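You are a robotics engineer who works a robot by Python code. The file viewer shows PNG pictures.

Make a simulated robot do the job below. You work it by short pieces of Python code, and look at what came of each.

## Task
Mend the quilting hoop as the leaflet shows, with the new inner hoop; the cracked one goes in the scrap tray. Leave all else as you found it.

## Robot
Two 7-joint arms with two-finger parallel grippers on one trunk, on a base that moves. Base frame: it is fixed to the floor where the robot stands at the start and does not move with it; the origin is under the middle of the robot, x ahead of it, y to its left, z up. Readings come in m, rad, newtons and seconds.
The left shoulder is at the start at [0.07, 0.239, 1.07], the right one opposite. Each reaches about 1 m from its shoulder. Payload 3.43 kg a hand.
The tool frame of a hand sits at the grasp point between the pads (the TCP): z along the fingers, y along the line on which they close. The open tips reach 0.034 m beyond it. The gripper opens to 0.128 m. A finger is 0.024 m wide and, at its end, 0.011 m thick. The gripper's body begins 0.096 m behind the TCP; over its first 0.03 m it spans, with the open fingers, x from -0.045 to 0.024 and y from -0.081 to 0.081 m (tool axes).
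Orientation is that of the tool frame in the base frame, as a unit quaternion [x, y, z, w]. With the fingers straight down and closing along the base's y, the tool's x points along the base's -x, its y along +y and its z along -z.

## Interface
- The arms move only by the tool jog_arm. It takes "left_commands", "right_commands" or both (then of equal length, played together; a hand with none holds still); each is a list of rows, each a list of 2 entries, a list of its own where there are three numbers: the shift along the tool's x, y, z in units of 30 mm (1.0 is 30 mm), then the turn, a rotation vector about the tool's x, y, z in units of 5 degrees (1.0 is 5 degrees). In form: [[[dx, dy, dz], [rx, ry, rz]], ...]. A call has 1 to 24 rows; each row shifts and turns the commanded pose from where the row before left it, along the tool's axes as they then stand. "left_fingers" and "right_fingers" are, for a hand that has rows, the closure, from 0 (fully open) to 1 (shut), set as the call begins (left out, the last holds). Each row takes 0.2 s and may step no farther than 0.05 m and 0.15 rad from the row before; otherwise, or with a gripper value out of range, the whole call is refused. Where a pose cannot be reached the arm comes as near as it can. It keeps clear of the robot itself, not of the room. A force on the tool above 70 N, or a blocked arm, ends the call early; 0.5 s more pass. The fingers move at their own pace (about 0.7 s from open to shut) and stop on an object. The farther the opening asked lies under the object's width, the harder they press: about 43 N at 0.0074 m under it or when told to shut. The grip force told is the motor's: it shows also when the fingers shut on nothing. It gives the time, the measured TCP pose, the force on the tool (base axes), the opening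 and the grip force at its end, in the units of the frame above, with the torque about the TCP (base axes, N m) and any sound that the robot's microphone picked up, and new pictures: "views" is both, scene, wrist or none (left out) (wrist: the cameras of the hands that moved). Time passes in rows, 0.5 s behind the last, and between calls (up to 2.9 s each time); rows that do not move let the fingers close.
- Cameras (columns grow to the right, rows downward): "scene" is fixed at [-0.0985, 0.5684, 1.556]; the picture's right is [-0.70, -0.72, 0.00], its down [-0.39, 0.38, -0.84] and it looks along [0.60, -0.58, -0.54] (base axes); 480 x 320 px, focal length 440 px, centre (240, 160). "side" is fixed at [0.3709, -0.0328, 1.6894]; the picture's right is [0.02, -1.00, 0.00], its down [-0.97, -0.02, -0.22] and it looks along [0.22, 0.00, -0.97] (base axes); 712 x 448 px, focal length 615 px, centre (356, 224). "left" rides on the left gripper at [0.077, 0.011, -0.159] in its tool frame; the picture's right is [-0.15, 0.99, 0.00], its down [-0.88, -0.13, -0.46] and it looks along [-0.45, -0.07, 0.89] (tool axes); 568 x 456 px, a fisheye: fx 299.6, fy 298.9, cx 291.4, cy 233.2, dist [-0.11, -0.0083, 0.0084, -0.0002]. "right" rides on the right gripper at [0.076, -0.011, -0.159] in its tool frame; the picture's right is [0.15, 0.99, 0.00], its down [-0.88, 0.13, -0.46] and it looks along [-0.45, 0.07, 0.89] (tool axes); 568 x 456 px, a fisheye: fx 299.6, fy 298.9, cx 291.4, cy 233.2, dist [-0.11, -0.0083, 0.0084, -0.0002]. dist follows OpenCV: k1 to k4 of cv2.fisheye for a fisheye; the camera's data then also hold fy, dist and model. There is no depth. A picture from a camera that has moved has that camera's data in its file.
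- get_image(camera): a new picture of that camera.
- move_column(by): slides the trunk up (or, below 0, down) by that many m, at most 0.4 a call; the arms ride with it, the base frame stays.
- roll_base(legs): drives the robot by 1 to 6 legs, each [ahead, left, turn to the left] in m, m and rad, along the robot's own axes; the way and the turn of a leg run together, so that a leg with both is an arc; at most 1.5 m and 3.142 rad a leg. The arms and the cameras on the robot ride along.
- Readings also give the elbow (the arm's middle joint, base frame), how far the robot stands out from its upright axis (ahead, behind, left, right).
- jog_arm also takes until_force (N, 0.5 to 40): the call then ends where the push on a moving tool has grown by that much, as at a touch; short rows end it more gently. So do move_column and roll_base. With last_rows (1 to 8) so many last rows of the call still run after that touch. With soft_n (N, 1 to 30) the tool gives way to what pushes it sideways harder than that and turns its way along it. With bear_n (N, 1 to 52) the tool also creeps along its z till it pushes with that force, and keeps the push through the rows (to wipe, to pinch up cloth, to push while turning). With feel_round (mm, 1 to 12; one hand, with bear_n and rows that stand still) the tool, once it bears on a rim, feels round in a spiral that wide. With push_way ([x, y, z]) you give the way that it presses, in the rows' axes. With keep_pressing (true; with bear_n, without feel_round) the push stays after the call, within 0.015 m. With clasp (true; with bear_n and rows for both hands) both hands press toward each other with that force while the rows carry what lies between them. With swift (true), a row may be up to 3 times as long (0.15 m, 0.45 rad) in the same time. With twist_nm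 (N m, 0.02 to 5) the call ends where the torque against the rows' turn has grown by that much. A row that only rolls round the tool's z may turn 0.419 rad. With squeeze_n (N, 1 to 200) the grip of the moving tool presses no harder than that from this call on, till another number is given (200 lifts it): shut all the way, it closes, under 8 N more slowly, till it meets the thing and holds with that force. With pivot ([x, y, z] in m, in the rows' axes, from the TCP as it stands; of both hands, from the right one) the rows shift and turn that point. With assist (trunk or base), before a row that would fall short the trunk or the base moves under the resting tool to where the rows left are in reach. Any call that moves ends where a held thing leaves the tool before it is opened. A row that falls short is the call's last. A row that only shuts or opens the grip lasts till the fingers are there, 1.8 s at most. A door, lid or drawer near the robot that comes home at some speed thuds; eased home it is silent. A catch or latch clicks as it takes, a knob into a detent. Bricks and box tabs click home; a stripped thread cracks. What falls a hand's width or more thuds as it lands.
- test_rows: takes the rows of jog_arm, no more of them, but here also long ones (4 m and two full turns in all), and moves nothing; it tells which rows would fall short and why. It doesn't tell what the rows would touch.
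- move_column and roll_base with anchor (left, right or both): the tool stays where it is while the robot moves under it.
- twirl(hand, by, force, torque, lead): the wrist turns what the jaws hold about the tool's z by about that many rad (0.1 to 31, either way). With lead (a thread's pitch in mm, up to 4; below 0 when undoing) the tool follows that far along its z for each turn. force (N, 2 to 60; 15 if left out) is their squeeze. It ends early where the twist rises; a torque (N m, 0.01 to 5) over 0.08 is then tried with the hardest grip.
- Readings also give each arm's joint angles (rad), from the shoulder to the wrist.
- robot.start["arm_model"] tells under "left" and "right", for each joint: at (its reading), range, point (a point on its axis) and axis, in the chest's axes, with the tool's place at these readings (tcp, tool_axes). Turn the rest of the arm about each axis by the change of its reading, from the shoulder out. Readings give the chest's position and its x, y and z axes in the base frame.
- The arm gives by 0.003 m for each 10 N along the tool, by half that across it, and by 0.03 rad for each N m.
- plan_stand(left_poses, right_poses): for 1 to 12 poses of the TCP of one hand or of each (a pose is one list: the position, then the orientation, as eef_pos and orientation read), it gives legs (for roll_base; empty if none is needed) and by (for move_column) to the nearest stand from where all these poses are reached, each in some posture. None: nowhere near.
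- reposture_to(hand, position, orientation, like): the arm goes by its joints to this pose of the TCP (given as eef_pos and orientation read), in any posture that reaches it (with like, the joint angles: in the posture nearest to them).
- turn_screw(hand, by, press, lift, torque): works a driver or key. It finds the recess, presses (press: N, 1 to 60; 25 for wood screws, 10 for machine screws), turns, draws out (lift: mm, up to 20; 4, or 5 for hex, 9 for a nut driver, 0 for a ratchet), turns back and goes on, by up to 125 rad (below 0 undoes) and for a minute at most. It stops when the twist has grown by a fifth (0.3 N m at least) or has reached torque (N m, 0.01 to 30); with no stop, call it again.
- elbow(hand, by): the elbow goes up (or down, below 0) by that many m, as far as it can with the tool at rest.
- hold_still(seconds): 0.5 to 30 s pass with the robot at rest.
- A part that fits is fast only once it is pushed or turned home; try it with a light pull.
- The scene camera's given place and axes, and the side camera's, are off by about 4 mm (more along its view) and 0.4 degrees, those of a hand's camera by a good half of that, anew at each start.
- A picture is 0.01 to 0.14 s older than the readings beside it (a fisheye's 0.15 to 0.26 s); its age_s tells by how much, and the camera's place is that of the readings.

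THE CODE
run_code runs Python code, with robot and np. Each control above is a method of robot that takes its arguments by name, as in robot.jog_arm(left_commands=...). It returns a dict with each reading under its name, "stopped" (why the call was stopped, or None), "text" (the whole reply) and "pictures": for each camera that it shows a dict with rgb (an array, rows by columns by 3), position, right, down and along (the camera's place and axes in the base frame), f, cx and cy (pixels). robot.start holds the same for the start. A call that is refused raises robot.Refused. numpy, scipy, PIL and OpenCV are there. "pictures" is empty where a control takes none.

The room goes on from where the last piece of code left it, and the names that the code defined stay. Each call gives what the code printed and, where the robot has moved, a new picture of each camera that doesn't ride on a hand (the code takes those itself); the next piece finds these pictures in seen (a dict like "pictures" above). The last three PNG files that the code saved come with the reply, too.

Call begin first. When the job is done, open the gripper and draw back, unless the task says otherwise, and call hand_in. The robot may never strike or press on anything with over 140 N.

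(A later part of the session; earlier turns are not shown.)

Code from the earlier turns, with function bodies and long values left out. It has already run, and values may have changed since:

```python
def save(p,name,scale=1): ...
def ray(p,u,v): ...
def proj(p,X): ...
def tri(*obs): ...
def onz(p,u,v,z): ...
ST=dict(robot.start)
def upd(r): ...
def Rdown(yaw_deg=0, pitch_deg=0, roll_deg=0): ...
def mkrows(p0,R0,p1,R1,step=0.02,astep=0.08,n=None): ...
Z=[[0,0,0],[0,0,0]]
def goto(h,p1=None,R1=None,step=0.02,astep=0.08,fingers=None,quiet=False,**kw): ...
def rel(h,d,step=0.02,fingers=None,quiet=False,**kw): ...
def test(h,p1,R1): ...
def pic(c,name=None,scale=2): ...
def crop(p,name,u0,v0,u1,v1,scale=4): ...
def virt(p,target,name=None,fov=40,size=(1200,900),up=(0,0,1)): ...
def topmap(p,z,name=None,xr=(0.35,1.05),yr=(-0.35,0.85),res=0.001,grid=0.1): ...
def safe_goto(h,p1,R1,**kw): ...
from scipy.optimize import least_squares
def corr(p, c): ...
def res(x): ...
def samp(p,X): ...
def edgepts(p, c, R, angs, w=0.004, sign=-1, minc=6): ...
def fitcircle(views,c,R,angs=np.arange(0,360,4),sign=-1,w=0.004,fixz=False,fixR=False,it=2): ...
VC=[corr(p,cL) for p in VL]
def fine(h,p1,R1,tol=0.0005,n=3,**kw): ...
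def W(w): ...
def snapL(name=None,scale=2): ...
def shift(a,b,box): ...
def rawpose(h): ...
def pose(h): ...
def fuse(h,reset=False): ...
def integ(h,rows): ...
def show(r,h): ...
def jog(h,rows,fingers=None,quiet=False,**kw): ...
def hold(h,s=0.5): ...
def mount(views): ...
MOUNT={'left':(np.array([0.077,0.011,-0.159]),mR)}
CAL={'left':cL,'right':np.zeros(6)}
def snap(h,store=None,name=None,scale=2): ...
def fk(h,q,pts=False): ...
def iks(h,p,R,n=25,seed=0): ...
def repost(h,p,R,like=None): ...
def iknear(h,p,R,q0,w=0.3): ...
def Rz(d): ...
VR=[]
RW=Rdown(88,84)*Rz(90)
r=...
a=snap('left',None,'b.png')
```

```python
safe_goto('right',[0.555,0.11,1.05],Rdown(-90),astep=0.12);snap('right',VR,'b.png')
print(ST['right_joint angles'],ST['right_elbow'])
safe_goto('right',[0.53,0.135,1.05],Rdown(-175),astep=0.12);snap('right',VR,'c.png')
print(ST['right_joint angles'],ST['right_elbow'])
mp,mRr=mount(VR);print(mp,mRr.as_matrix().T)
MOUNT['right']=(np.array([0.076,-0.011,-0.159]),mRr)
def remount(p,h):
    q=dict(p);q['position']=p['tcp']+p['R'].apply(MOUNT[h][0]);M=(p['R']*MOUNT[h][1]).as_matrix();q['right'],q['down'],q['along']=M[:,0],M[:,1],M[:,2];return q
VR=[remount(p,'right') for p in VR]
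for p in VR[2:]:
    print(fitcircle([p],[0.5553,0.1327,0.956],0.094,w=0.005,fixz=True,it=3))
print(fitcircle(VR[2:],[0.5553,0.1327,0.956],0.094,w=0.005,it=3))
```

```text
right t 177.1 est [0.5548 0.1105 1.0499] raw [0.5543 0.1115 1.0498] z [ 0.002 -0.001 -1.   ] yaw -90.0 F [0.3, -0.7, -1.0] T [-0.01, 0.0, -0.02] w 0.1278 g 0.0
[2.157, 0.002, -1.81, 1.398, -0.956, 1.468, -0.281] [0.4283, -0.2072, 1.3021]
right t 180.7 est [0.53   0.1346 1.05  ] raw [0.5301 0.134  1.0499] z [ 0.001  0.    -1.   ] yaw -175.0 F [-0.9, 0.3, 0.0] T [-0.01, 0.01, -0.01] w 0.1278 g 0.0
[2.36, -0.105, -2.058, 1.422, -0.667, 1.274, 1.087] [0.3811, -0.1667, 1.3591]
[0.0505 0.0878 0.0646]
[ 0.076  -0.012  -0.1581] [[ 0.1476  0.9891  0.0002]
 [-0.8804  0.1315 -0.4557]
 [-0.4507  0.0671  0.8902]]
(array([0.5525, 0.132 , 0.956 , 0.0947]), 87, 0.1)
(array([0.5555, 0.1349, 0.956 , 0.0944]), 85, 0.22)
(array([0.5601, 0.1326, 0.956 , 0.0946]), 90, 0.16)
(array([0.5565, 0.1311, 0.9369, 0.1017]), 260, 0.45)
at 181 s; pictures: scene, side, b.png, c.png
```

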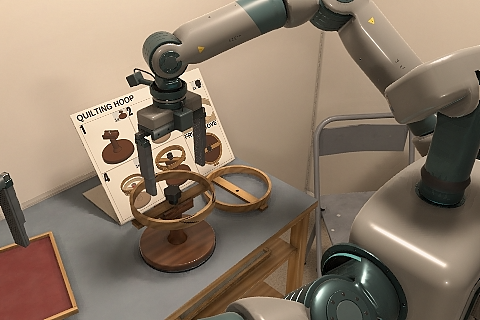

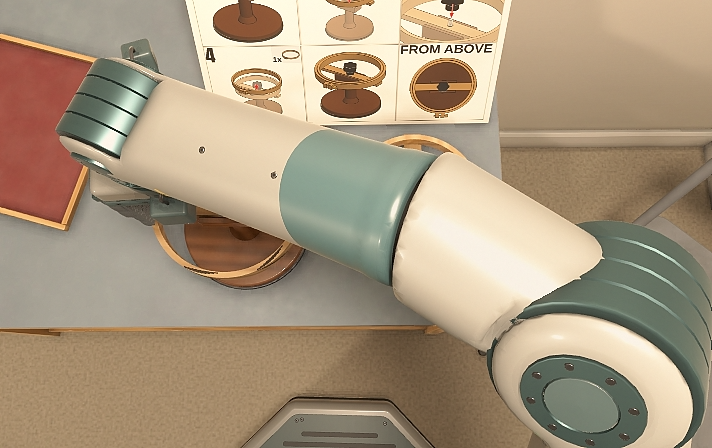

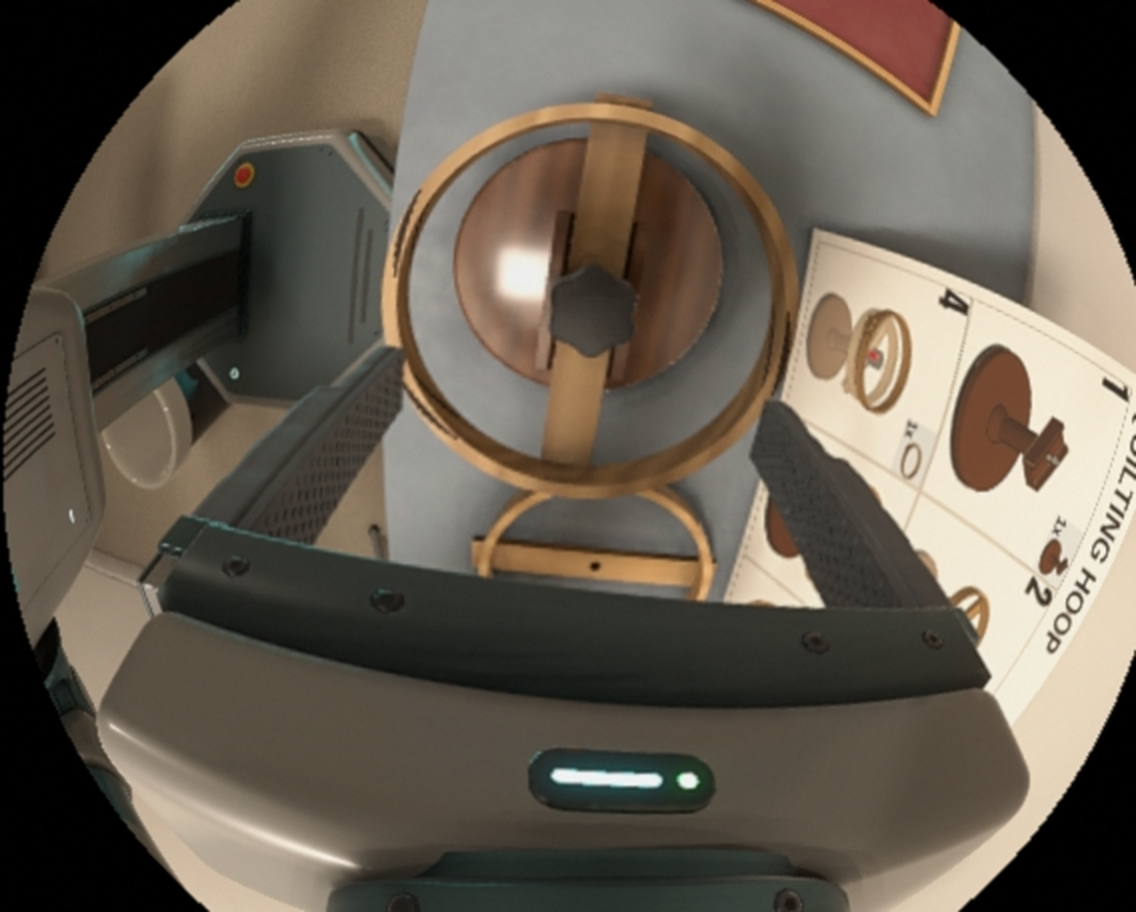

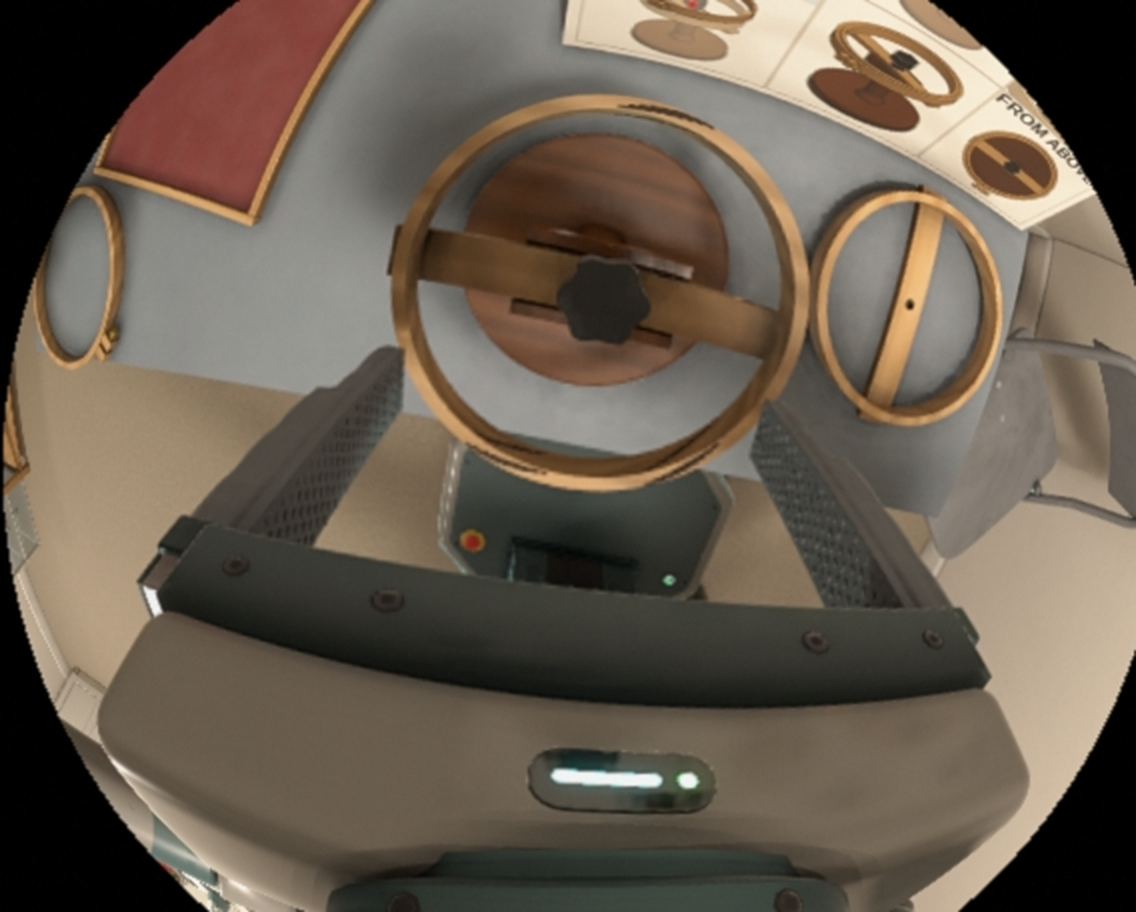

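```python
PT={'hole':[0.6002,-0.1118,0.811],'tc':[0.4226,-0.2511,0.80],'lBR':[0.7264,-0.2248,0.8083],'lBL':[0.7118,0.1931,0.8081]}
obsR=[('hole',VR[2],273,283),('hole',VR[3],595,566),('hole',VR[4],910,304),('hole',VR[0],150,434),('tc',VR[2],188,103),('lBR',VR[2],186,417),('lBR',VR[4],1024,231),('lBL',VR[3],814,228),('lBL',VR[4],562,44)]
knobR=[(VR[2],613,285),(VR[3],594,311),(VR[4],603,301)]
E=[(p,edgepts(p,fitcircle([p],[0.5553,0.1327,0.956],0.094,w=0.005,fixz=True,it=3)[0][:3],0.0946,np.arange(0,360,6),w=0.002)) for p in VR[2:]]
def res(x):
    c=x[:6];cx,cy,R,zk=x[6:10];out=[c[:3]/0.0025,c[3:]/0.004]
    for k,p,u,v in obsR: out.append((proj(corr(p,c),PT[k])[0]-[u/2,v/2])/1.0)
    for p,u,v in knobR: out.append((proj(corr(p,c),[cx,cy,zk])[0]-[u/2,v/2])/0.7)
    for p,pts in E:
        q=corr(p,c);P=np.array([onz(q,u,v,0.956) for u,v in pts]);out.append((np.hypot(P[:,0]-cx,P[:,1]-cy)-R)/0.0015)
    return np.concatenate(out)
s=least_squares(res,np.r_[np.zeros(6),0.5553,0.1327,0.0946,0.966],loss='soft_l1',x_scale=0.001)
print(s.x,s.fun[6:30].round(1));CAL['right']=s.x[:6].copy()
VRc=[corr(p,CAL['right']) for p in VR]
for p in VRc[2:]: print(fitcircle([p],[0.5553,0.1327,0.956],0.094,w=0.005,fixz=True,it=3))
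topmap(VRc[2],0.967,'a.png',xr=(0.52,0.59),yr=(0.10,0.17),res=0.0001,grid=0.01);
topmap(VC[1],0.967,'b.png',xr=(0.52,0.59),yr=(0.10,0.17),res=0.0001,grid=0.01);
```

```text
[-0.0004  0.0019 -0.0007 -0.0063  0.0009 -0.0008  0.5561  0.1319  0.0953  0.9628] [ 0.3  0.3  0.6  0.1  0.1  0.9 -0.5  0.  -0.1  0.4 -0.6  0.3 -0.9  0.   1.2  0.2  0.1 -0.3 -0.8 -0.  -0.6 -0.6  0.5  0.9]
(array([0.556 , 0.1323, 0.956 , 0.0954]), 86, 0.1)
(array([0.5559, 0.1313, 0.956 , 0.0952]), 85, 0.21)
(array([0.5566, 0.132 , 0.956 , 0.0953]), 90, 0.2)
at 181 s; pictures: a.png, b.png
```

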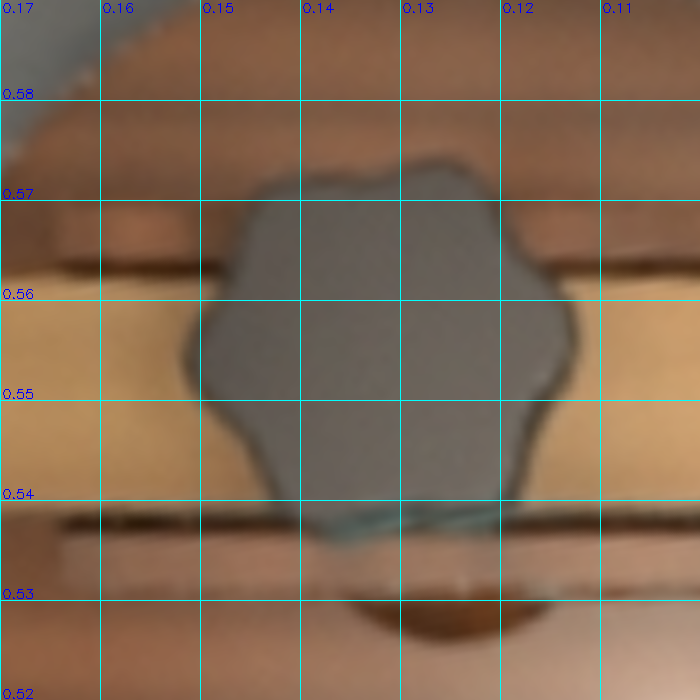

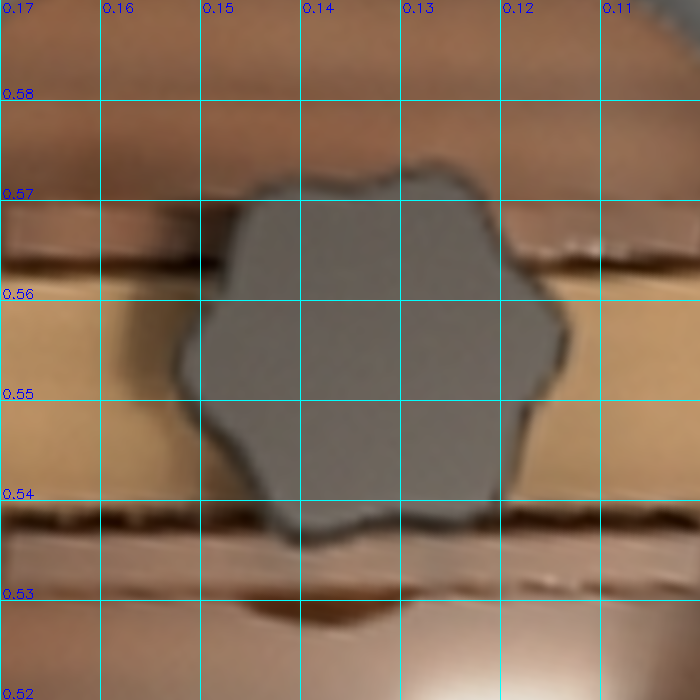

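```python
LW=Rdown(-80,62)*Rz(-90)
test('left',[0.57,0.36,1.0],LW)
K=np.array([0.5557,0.1323])
safe_goto('right',[*K,1.03],Rdown(-205.6),fingers=W(0.055))
print(ST['right_joint angles'],ST['right_elbow'])
goto('right',[*K,1.005],Rdown(-205.6),step=0.005)
r=goto('right',[*K,0.981],Rdown(-205.6),step=0.002,until_force=4)
b=snap('right');virt(b,[*K,0.96],'a.png',fov=35,size=(900,700));
```

```text
every row is in reach
right t 183.7 est [0.5558 0.1323 1.0297] raw [0.5559 0.1323 1.0289] z [-0.002 -0.001 -1.   ] yaw 154.5 F [-0.2, 0.7, 1.4] T [-0.06, 0.0, 0.0] w 0.0549 g 0.1
[2.349, -0.148, -2.166, 1.36, -0.595, 1.237, 1.52] [0.3794, -0.147, 1.3507]
right t 185.1 est [0.5559 0.1323 1.005 ] raw [0.5566 0.1322 1.005 ] z [ 0.  0. -1.] yaw 154.4 F [0.0, 1.0, 0.7] T [0.03, 0.0, 0.02] w 0.0549 g 0.2
right t 188.0 est [0.5556 0.1324 0.9813] raw [0.5552 0.133  0.9823] z [-0.001 -0.001 -1.   ] yaw 154.5 F [-1.0, 0.2, 0.6] T [0.0, -0.02, -0.03] w 0.0549 g 0.1
at 189 s; pictures: scene, side, a.png
```

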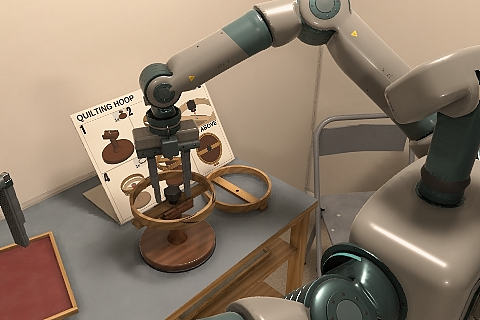

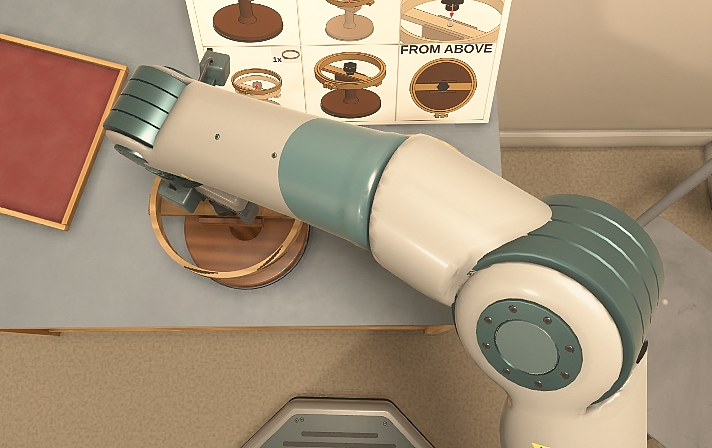

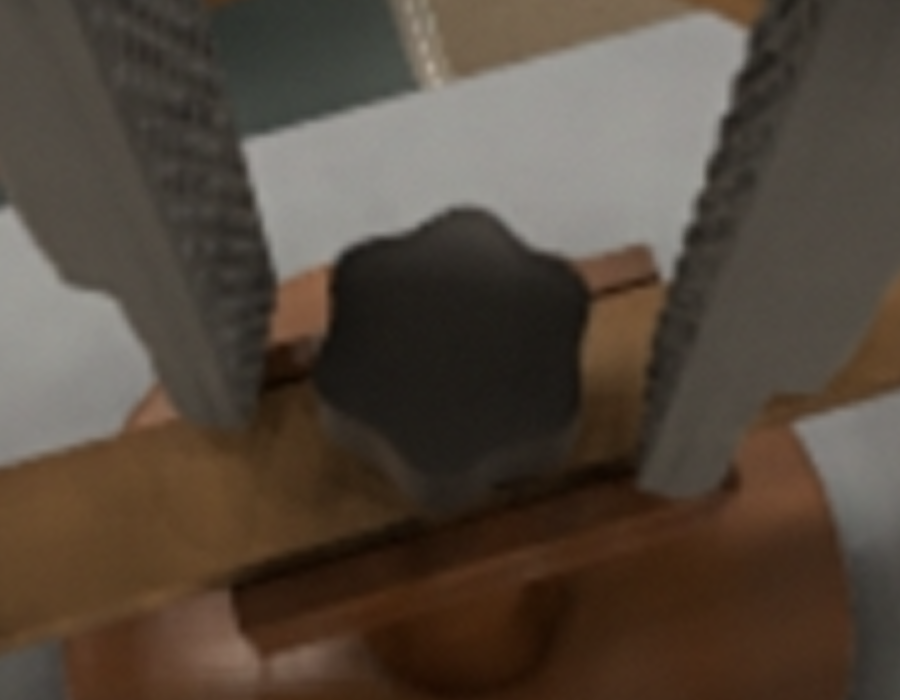

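```python
safe_goto('left',[0.57,0.36,1.0],LW)
print(ST['left_joint angles'],ST['left_elbow'])
jog('right',[Z]*3,fingers=W(0.042),quiet=True)
jog('right',[Z]*6,fingers=1.0,squeeze_n=8)
hold('right',1.5)
jog('right',[Z]*4,fingers=1.0,squeeze_n=30)
hold('right',1.5)
def watchL(name='a.png'):
    a=snap('left');virt(a,[*K,0.94],name,fov=40,size=(1200,800));return a
aK0=watchL();bK0=snap('right');virt(bK0,[*K,0.96],'b.png',fov=35,size=(900,700));
```

```text
left t 191.9 est [0.5695 0.3604 1.0002] raw [0.5687 0.3609 1.0005] z [ 0.154 -0.87  -0.469] yaw 9.9 F [-1.2, -0.2, 0.6] T [0.04, 0.0, 0.01] w 0.1278 g 0.0
[1.653, 1.333, -1.567, 1.686, -0.559, 1.15, -2.803] [0.2024, 0.6483, 1.0868]
right t 194.7 est [0.5556 0.1325 0.9813] raw [0.5557 0.1328 0.9814] z [-0.001 -0.    -1.   ] yaw 154.5 F [1.9, 2.0, 0.0] T [0.04, -0.05, -0.03] w 0.0359 g 10.1
right t 196.2 est [0.5556 0.1325 0.9813] raw [0.5557 0.1328 0.9814] z [-0.001  0.    -1.   ] yaw 154.5 F [1.0, 1.7, -0.6] T [0.05, -0.08, 0.01] w 0.0359 g 9.8
right t 197.1 est [0.5556 0.1325 0.9813] raw [0.5557 0.1328 0.9814] z [-0.001  0.001 -1.   ] yaw 154.6 F [-0.3, 3.0, 0.1] T [0.15, -0.06, 0.03] w 0.0352 g 28.2
right t 198.6 est [0.5556 0.1325 0.9813] raw [0.5558 0.1327 0.9814] z [-0.001  0.001 -1.   ] yaw 154.6 F [-1.1, 3.1, -0.1] T [0.14, -0.04, -0.01] w 0.0352 g 28.7
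at 200 s; pictures: scene, side, a.png, b.png
```

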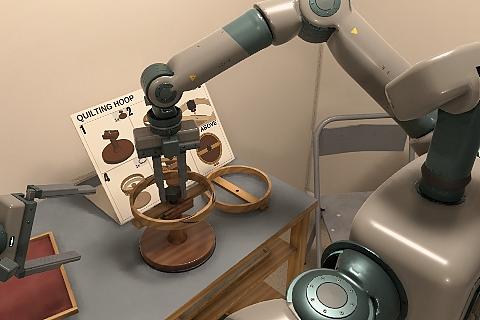

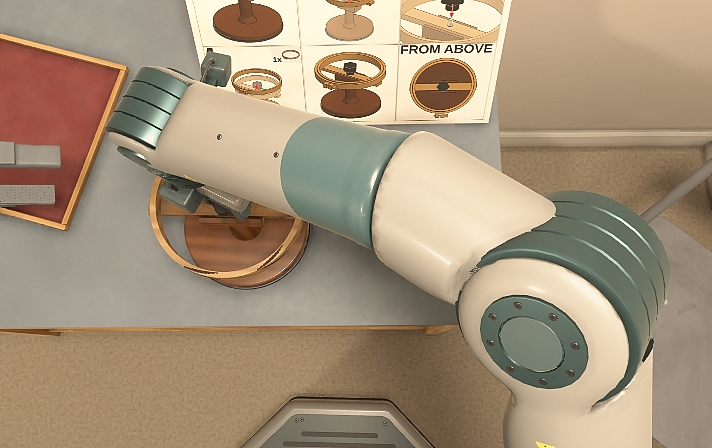

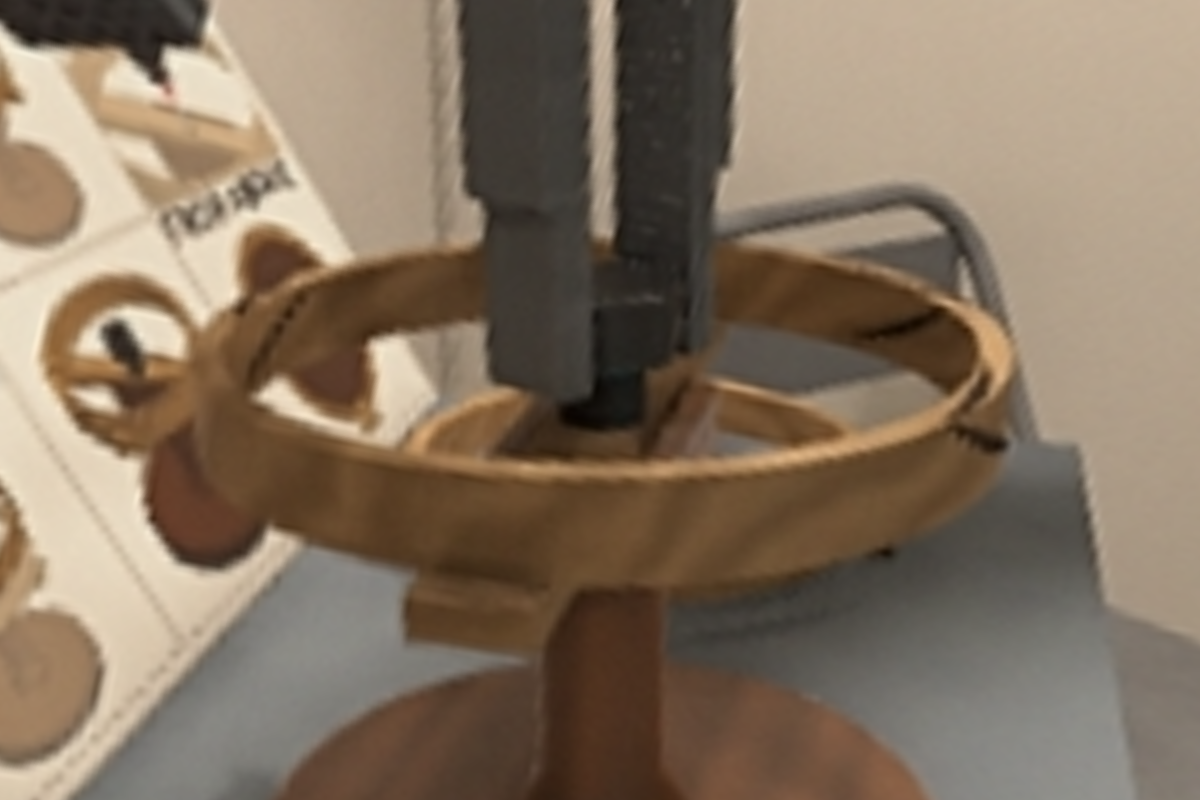

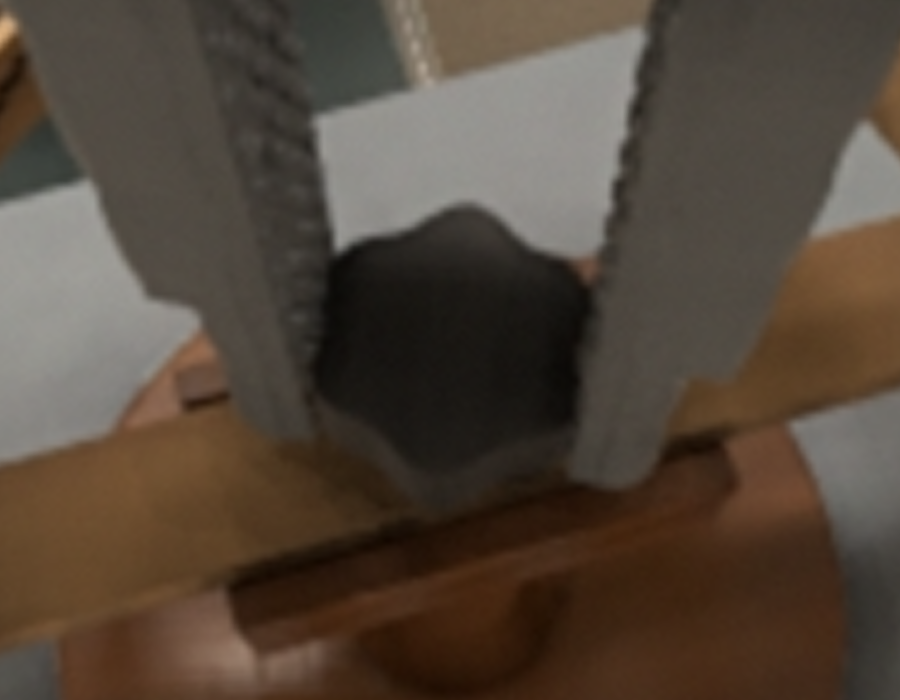

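```python
rel('right',[0,0.0004,0],quiet=True);hold('right',1)
K_GRIP=pose('right')
for i in range(3):
    r=jog('right',[[[0,0,0],[0,0,-0.25]]]*4+[Z]*3,twist_nm=0.5)
    if r['stopped']: break
a=watchL();b=snap('right');virt(b,[*K,0.96],'b.png',fov=35,size=(900,700));
```

```text
right t 201.0 est [0.5556 0.1329 0.9813] raw [0.5558 0.1328 0.9814] z [-0.001  0.001 -1.   ] yaw 154.6 F [2.1, 1.4, 2.3] T [0.06, 0.03, 0.02] w 0.0352 g 28.3
right t 202.5 est [0.5556 0.1329 0.9813] raw [0.5558 0.1328 0.9814] z [-0.002  0.001 -1.   ] yaw 159.5 F [0.2, 1.3, -0.6] T [0.02, -0.06, -0.1] w 0.0352 g 27.6
right t 204.0 est [0.5556 0.1329 0.9813] raw [0.5557 0.1327 0.9814] z [-0.002  0.002 -1.   ] yaw 164.5 F [1.9, 1.8, 2.7] T [0.03, -0.08, -0.12] w 0.0352 g 28.2
right t 205.5 est [0.5556 0.1329 0.9813] raw [0.5557 0.1327 0.9814] z [-0.002  0.002 -1.   ] yaw 169.5 F [1.2, 2.2, -0.2] T [0.02, -0.06, -0.06] w 0.0352 g 28.6
at 207 s; pictures: scene, side, a.png, b.png
```

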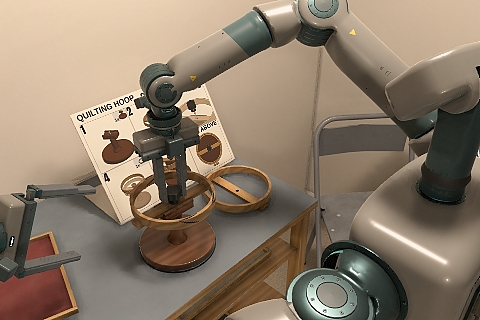

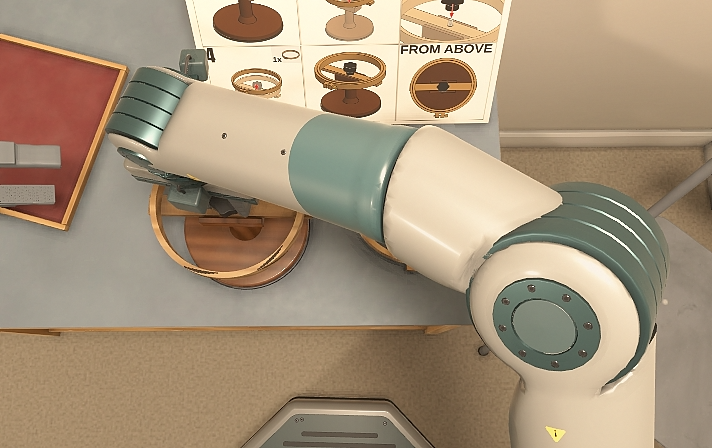

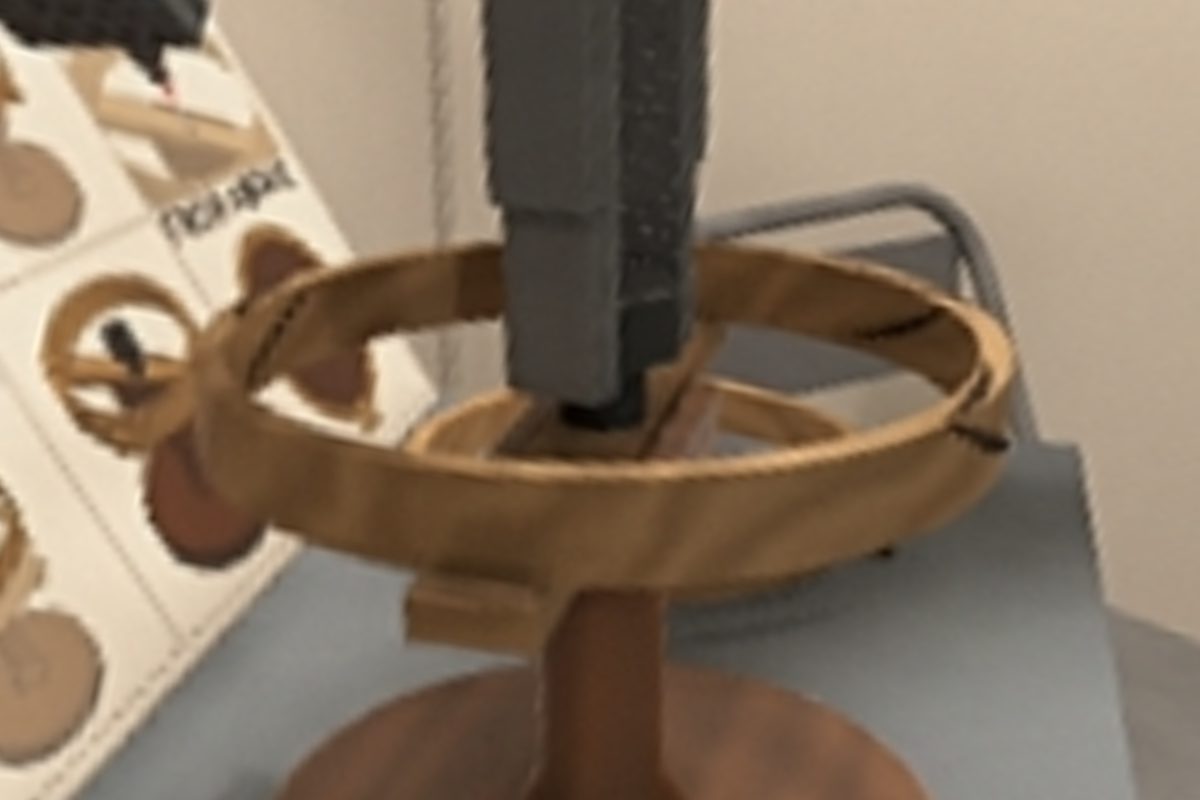

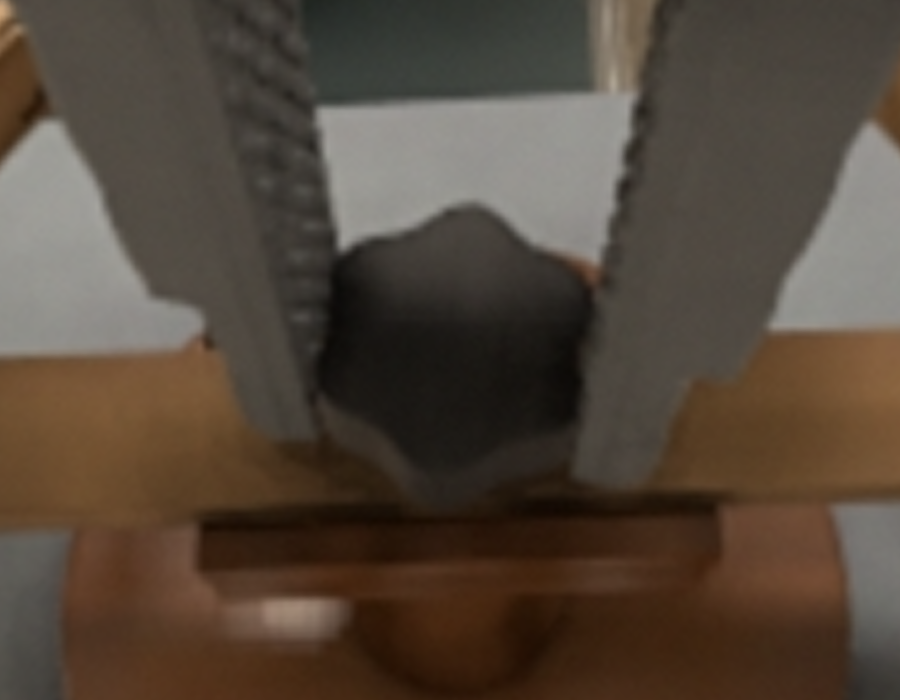

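```python
TURN=[15.0]
def yawof(h):
    R=pose(h)[1];y=R.apply([0,1,0]);return np.degrees(np.arctan2(-y[0],y[1]))
def turnstep(deg,pitch,Fz0=0,gxy=0.00008,gz=0.0001,h='right',n=4,tw=0.5,F=None):
    # deg>0: anticlockwise from above (undo). pitch m/turn
    p,R=pose(h)
    if F is None: F=np.array(ST[h+'_force'])
    d=np.array([gxy*F[0],gxy*F[1],gz*(F[2]-Fz0)]);d=np.clip(d,-0.0005,0.0005);d[2]+=pitch*deg/360
    rows=mkrows(p,R,p+d,Rdown(yawof(h)+deg),n=n)+[Z]*4
    r=jog(h,rows,quiet=True,twist_nm=tw)
    if not r['stopped']: TURN[0]+=deg
    print('turn %.0f'%TURN[0],'yaw %.1f'%yawof(h),pose(h)[0],'F',r[h+'_force'],'T',r[h+'_ft_torque'],'w',r[h+'_gripper_width'],[l for l in r['text'].split('\n') if 'sound' in l or 'click' in l])
    return r
for i in range(10):
    r=turnstep(22.5,0.00125)
    if r['stopped'] or np.abs(r['right_force']).max()>7: break
a=watchL();print(ST['right_joint angles'])
```

```text
turn 38 yaw -168.0 [0.5557 0.133  0.9814] F [-0.7, -0.5, -0.4] T [0.13, 0.0, -0.03] w 0.0352 []
turn 60 yaw -145.5 [0.5557 0.1329 0.9814] F [1.5, 1.3, 3.1] T [0.03, -0.06, -0.03] w 0.0352 []
turn 82 yaw -123.0 [0.5558 0.133  0.9818] F [4.1, 0.3, 0.3] T [0.13, 0.04, -0.04] w 0.0352 []
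turn 105 yaw -100.5 [0.5559 0.1326 0.9823] F [0.6, 1.6, -2.8] T [0.03, -0.03, -0.02] w 0.0353 []
turn 128 yaw -78.0 [0.556  0.1328 0.9821] F [1.4, 1.8, 0.2] T [-0.11, 0.14, -0.02] w 0.035 []
turn 150 yaw -55.5 [0.5561 0.1329 0.9822] F [3.2, 0.4, 0.0] T [-0.13, 0.14, -0.03] w 0.0351 []
turn 172 yaw -33.0 [0.5564 0.1329 0.9822] F [3.7, 1.8, 0.5] T [-0.21, 0.22, -0.01] w 0.0351 []
turn 195 yaw -10.6 [0.5569 0.1328 0.9824] F [-0.3, -1.1, 3.3] T [-0.21, 0.12, 0.01] w 0.0351 []
turn 218 yaw 11.9 [0.5568 0.1327 0.9828] F [3.3, -1.2, 3.0] T [0.04, -0.02, -0.06] w 0.0351 []
turn 240 yaw 34.4 [0.5571 0.1326 0.9831] F [-1.8, -1.3, -0.9] T [0.03, 0.02, -0.03] w 0.0351 []
[1.857, -0.017, -1.566, 1.428, -1.293, 1.611, -2.285]
at 224 s; pictures: scene, side, a.png
```

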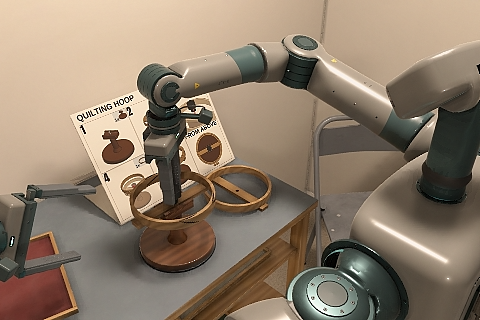

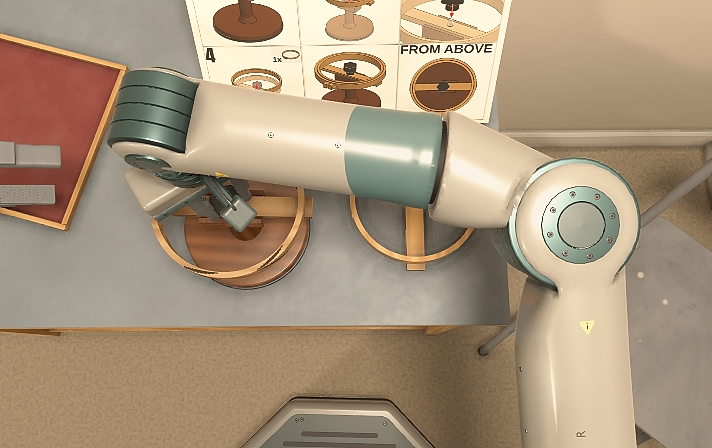

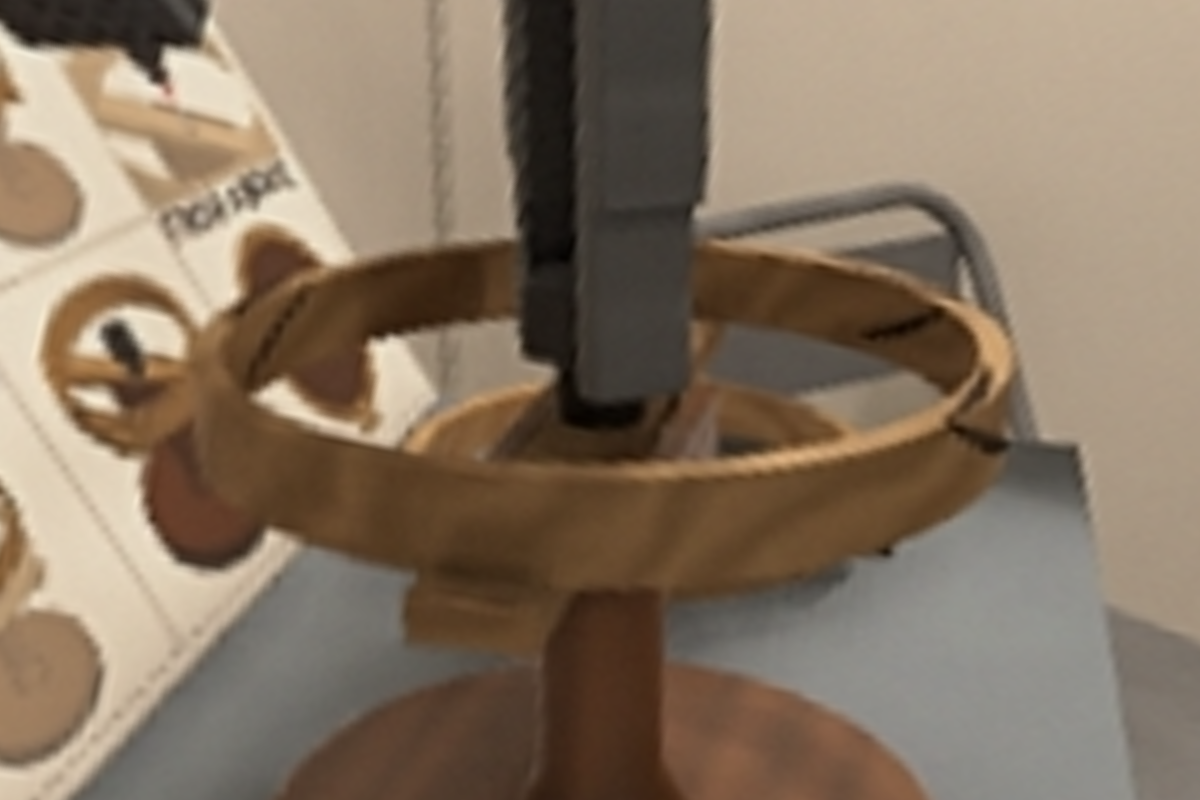

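```python
hold('right',2)
for i in range(3):
    rel('right',[0,0,0.0005],quiet=True);r=hold('right',1.5)
    if r['right_force'][2]<-3: break
a=watchL()
print(shift(aK0,a,(250,90,330,140)))
crop(a,'b.png',200,60,400,260,5)
```

```text
right t 226.0 est [0.5571 0.1326 0.9831] raw [0.5573 0.1324 0.9824] z [ 0.001 -0.001 -1.   ] yaw 34.3 F [-2.0, -1.5, -0.7] T [0.04, -0.01, 0.0] w 0.0351 g 27.9
right t 227.8 est [0.5571 0.1326 0.9836] raw [0.5573 0.1324 0.9824] z [ 0.001 -0.001 -1.   ] yaw 34.3 F [-1.7, -2.6, 0.5] T [0.07, -0.02, -0.01] w 0.0351 g 28.0
right t 229.6 est [0.5571 0.1326 0.9841] raw [0.5573 0.1324 0.9824] z [ 0.001 -0.001 -1.   ] yaw 34.3 F [-2.1, -1.6, 1.0] T [0.04, 0.01, 0.0] w 0.0351 g 27.9
right t 231.5 est [0.5571 0.1326 0.9846] raw [0.5573 0.1324 0.9824] z [ 0.001 -0.001 -1.   ] yaw 34.3 F [1.0, 0.8, -3.2] T [0.03, 0.05, 0.01] w 0.0351 g 28.1
[0.4836 0.4464]
at 232 s; pictures: scene, side, a.png, b.png
```

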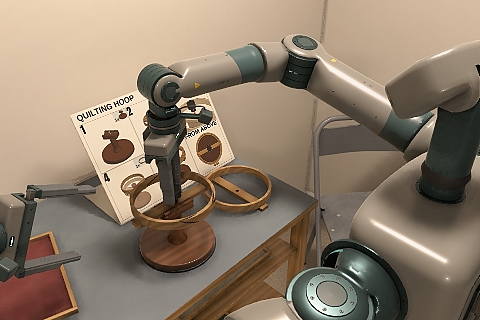

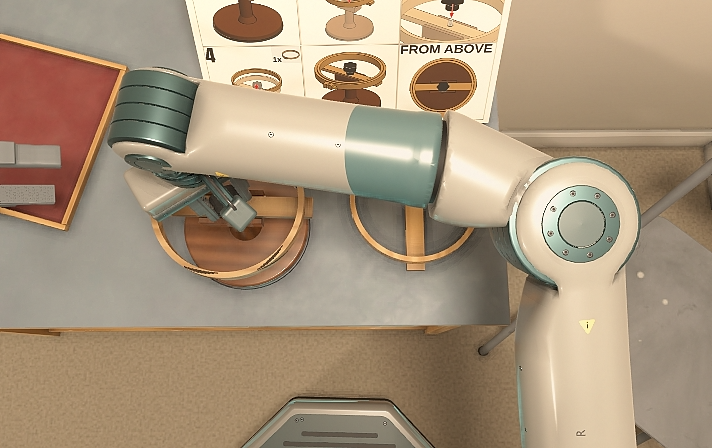

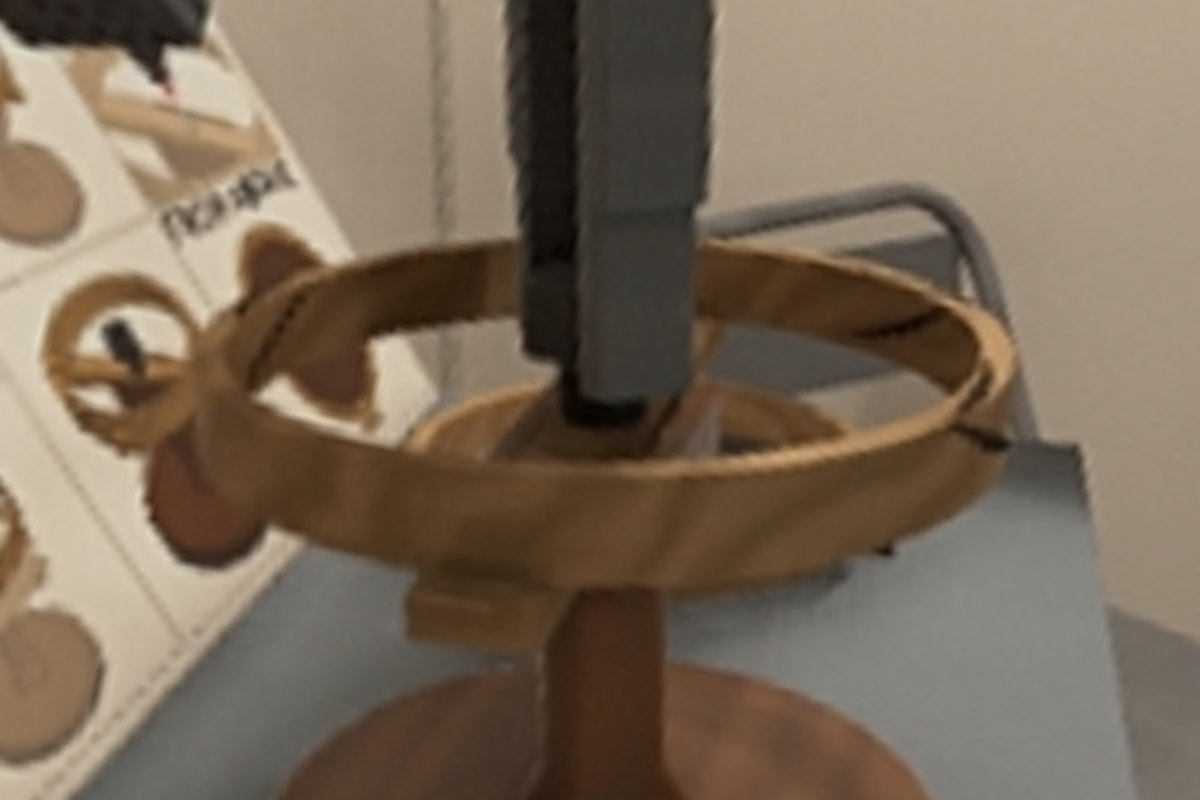

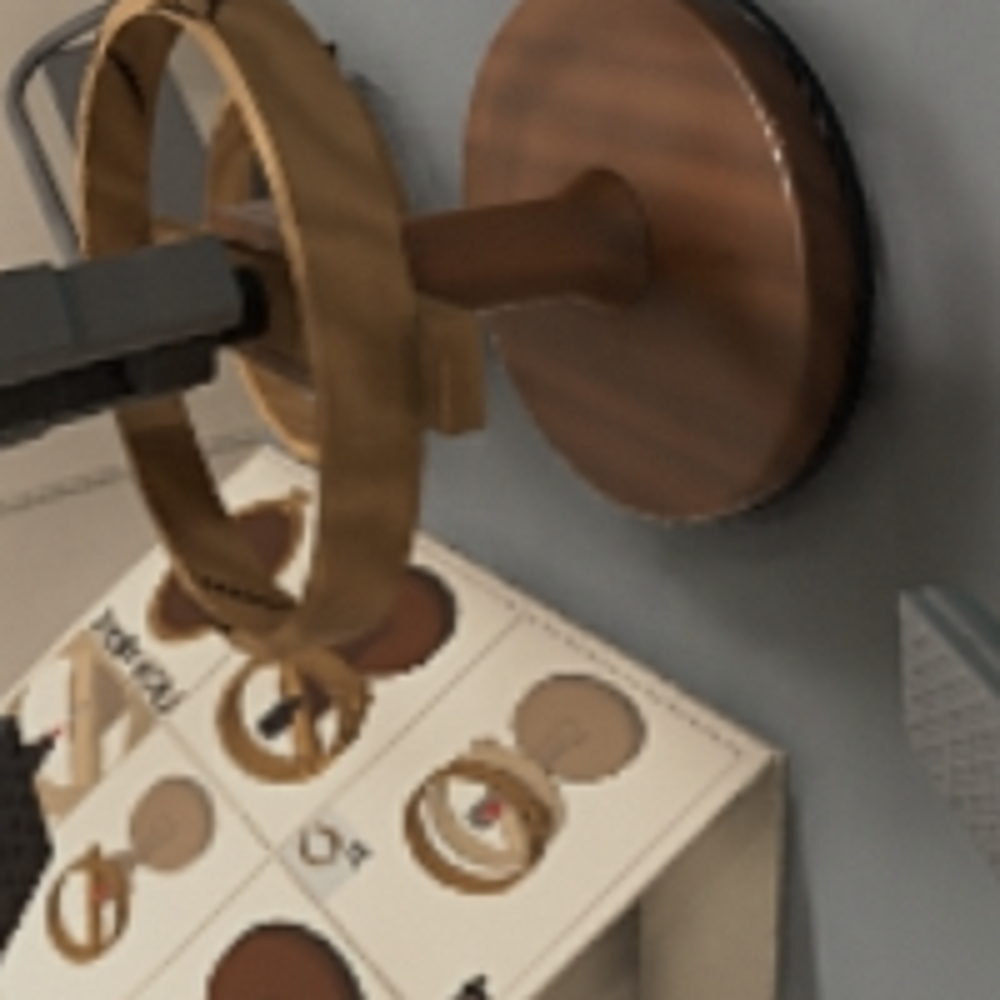

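```python
Y0,Y1=-205.6,34.4
YAW=[Y1]   # unwrapped yaw of right hand
def kxy(y): 
    t=np.radians(y);return np.array([0.5562,0.1325])+0.0007*np.array([np.cos(t-0.3),np.sin(t-0.3)])
def arc(y1,z1,dstep=7.5,fingers=None,tail=0,**kw):
    p,R=pose('right');y0=YAW[0];z0=p[2];n=max(1,int(np.ceil(abs(y1-y0)/dstep)));rows=[]
    for i in range(1,n+1):
        y=y0+(y1-y0)*i/n;p1=np.r_[kxy(y),z0+(z1-z0)*i/n];R1=Rdown(y)
        rows+=mkrows(p,R,p1,R1,n=1);p,R=p1,R1
    r=jog('right',rows+[Z]*tail,fingers,quiet=True,**kw)
    yy=yawof('right');YAW[0]=y1+((yy-y1+180)%360-180) if not r['stopped'] else (y0+y1)/2+((yy-(y0+y1)/2+180)%360-180)
    return r
def brief(r,tag=''):
    print(tag,'turn %.0f'%TURN[0],'yaw %.1f'%YAW[0],pose('right')[0],np.array(r['right_eef_pos']),'F',r['right_force'],'T',r['right_ft_torque'],'w',r['right_gripper_width'],[l for l in r['text'].split('\n') if 'sound' in l or 'click' in l])
ZK=[0.9826];PITCH=0.00125
def undo_stroke():
    arc(YAW[0],ZK[0]);jog('right',[Z]*2,fingers=W(0.05),quiet=True)
    arc(Y0,ZK[0],dstep=8.4)
    jog('right',[Z]*2,fingers=W(0.04),quiet=True)
    r=jog('right',[Z]*7,fingers=1.0,squeeze_n=25,quiet=True);brief(r,'grip')
    for k in range(3):
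        ZK[0]+=PITCH*80/360
        r=arc(YAW[0]+80,ZK[0],dstep=6.7,tail=3,twist_nm=0.4)
        if r['stopped']: return 'stop'
        TURN[0]+=80;brief(r)
        if np.abs(r['right_force']).max()>9: return 'force'
    for dz in (0.0015,0.003):
        r=arc(YAW[0],ZK[0]+dz,tail=6);brief(r,'pull')
        if r['right_force'][2]<-2.5: return 'held'
    return 'free?'
for i in range(2):
    s_=undo_stroke();print(s_)
    if s_!='held':break
a=watchL()
```

```text
grip turn 240 yaw -205.7 [0.555  0.132  0.9819] [0.5548 0.1316 0.9818] F [1.7, 2.2, 0.0] T [0.05, -0.07, 0.01] w 0.0353 []
 turn 320 yaw -125.7 [0.5555 0.1318 0.9827] [0.5551 0.1312 0.9821] F [-1.4, -2.0, -0.2] T [0.18, 0.23, -0.02] w 0.0353 []
 turn 400 yaw -45.6 [0.5565 0.1317 0.9832] [0.5565 0.1314 0.9832] F [-2.1, -2.8, -0.5] T [0.02, -0.04, -0.08] w 0.0351 []
 turn 480 yaw 34.5 [0.5568 0.1324 0.9835] [0.5567 0.1319 0.9835] F [-3.5, -5.9, -1.6] T [0.15, 0.01, -0.05] w 0.0351 []
pull turn 480 yaw 34.6 [0.557  0.1328 0.9841] [0.5574 0.1331 0.9819] F [-3.9, -3.6, -4.3] T [0.11, 0.03, -0.01] w 0.0351 []
held
grip turn 480 yaw -205.9 [0.5561 0.1339 0.9839] [0.5553 0.1323 0.9841] F [-2.3, -2.6, 0.5] T [-0.06, 0.14, -0.01] w 0.0352 []
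 turn 560 yaw -125.8 [0.5557 0.1317 0.9839] [0.5559 0.1308 0.9842] F [-1.2, -2.5, -0.9] T [0.02, -0.04, -0.02] w 0.0352 []
 turn 640 yaw -45.8 [0.5569 0.132  0.9842] [0.5576 0.1322 0.9848] F [1.7, -0.6, 0.3] T [-0.13, 0.09, -0.06] w 0.0352 []
 turn 720 yaw 34.3 [0.557  0.1331 0.9841] [0.5574 0.1338 0.9839] F [0.0, -3.2, 2.2] T [-0.08, -0.02, -0.04] w 0.0352 []
pull turn 720 yaw 34.4 [0.5569 0.1327 0.9858] [0.5573 0.1337 0.9839] F [3.4, -0.2, -2.5] T [-0.29, -0.09, 0.0] w 0.0352 []
pull turn 720 yaw 34.3 [0.5569 0.1327 0.9873] [0.5574 0.1337 0.9839] F [-0.4, 1.5, -5.7] T [-0.16, -0.19, 0.03] w 0.0352 []
held
at 278 s; pictures: scene, side, a.png
```

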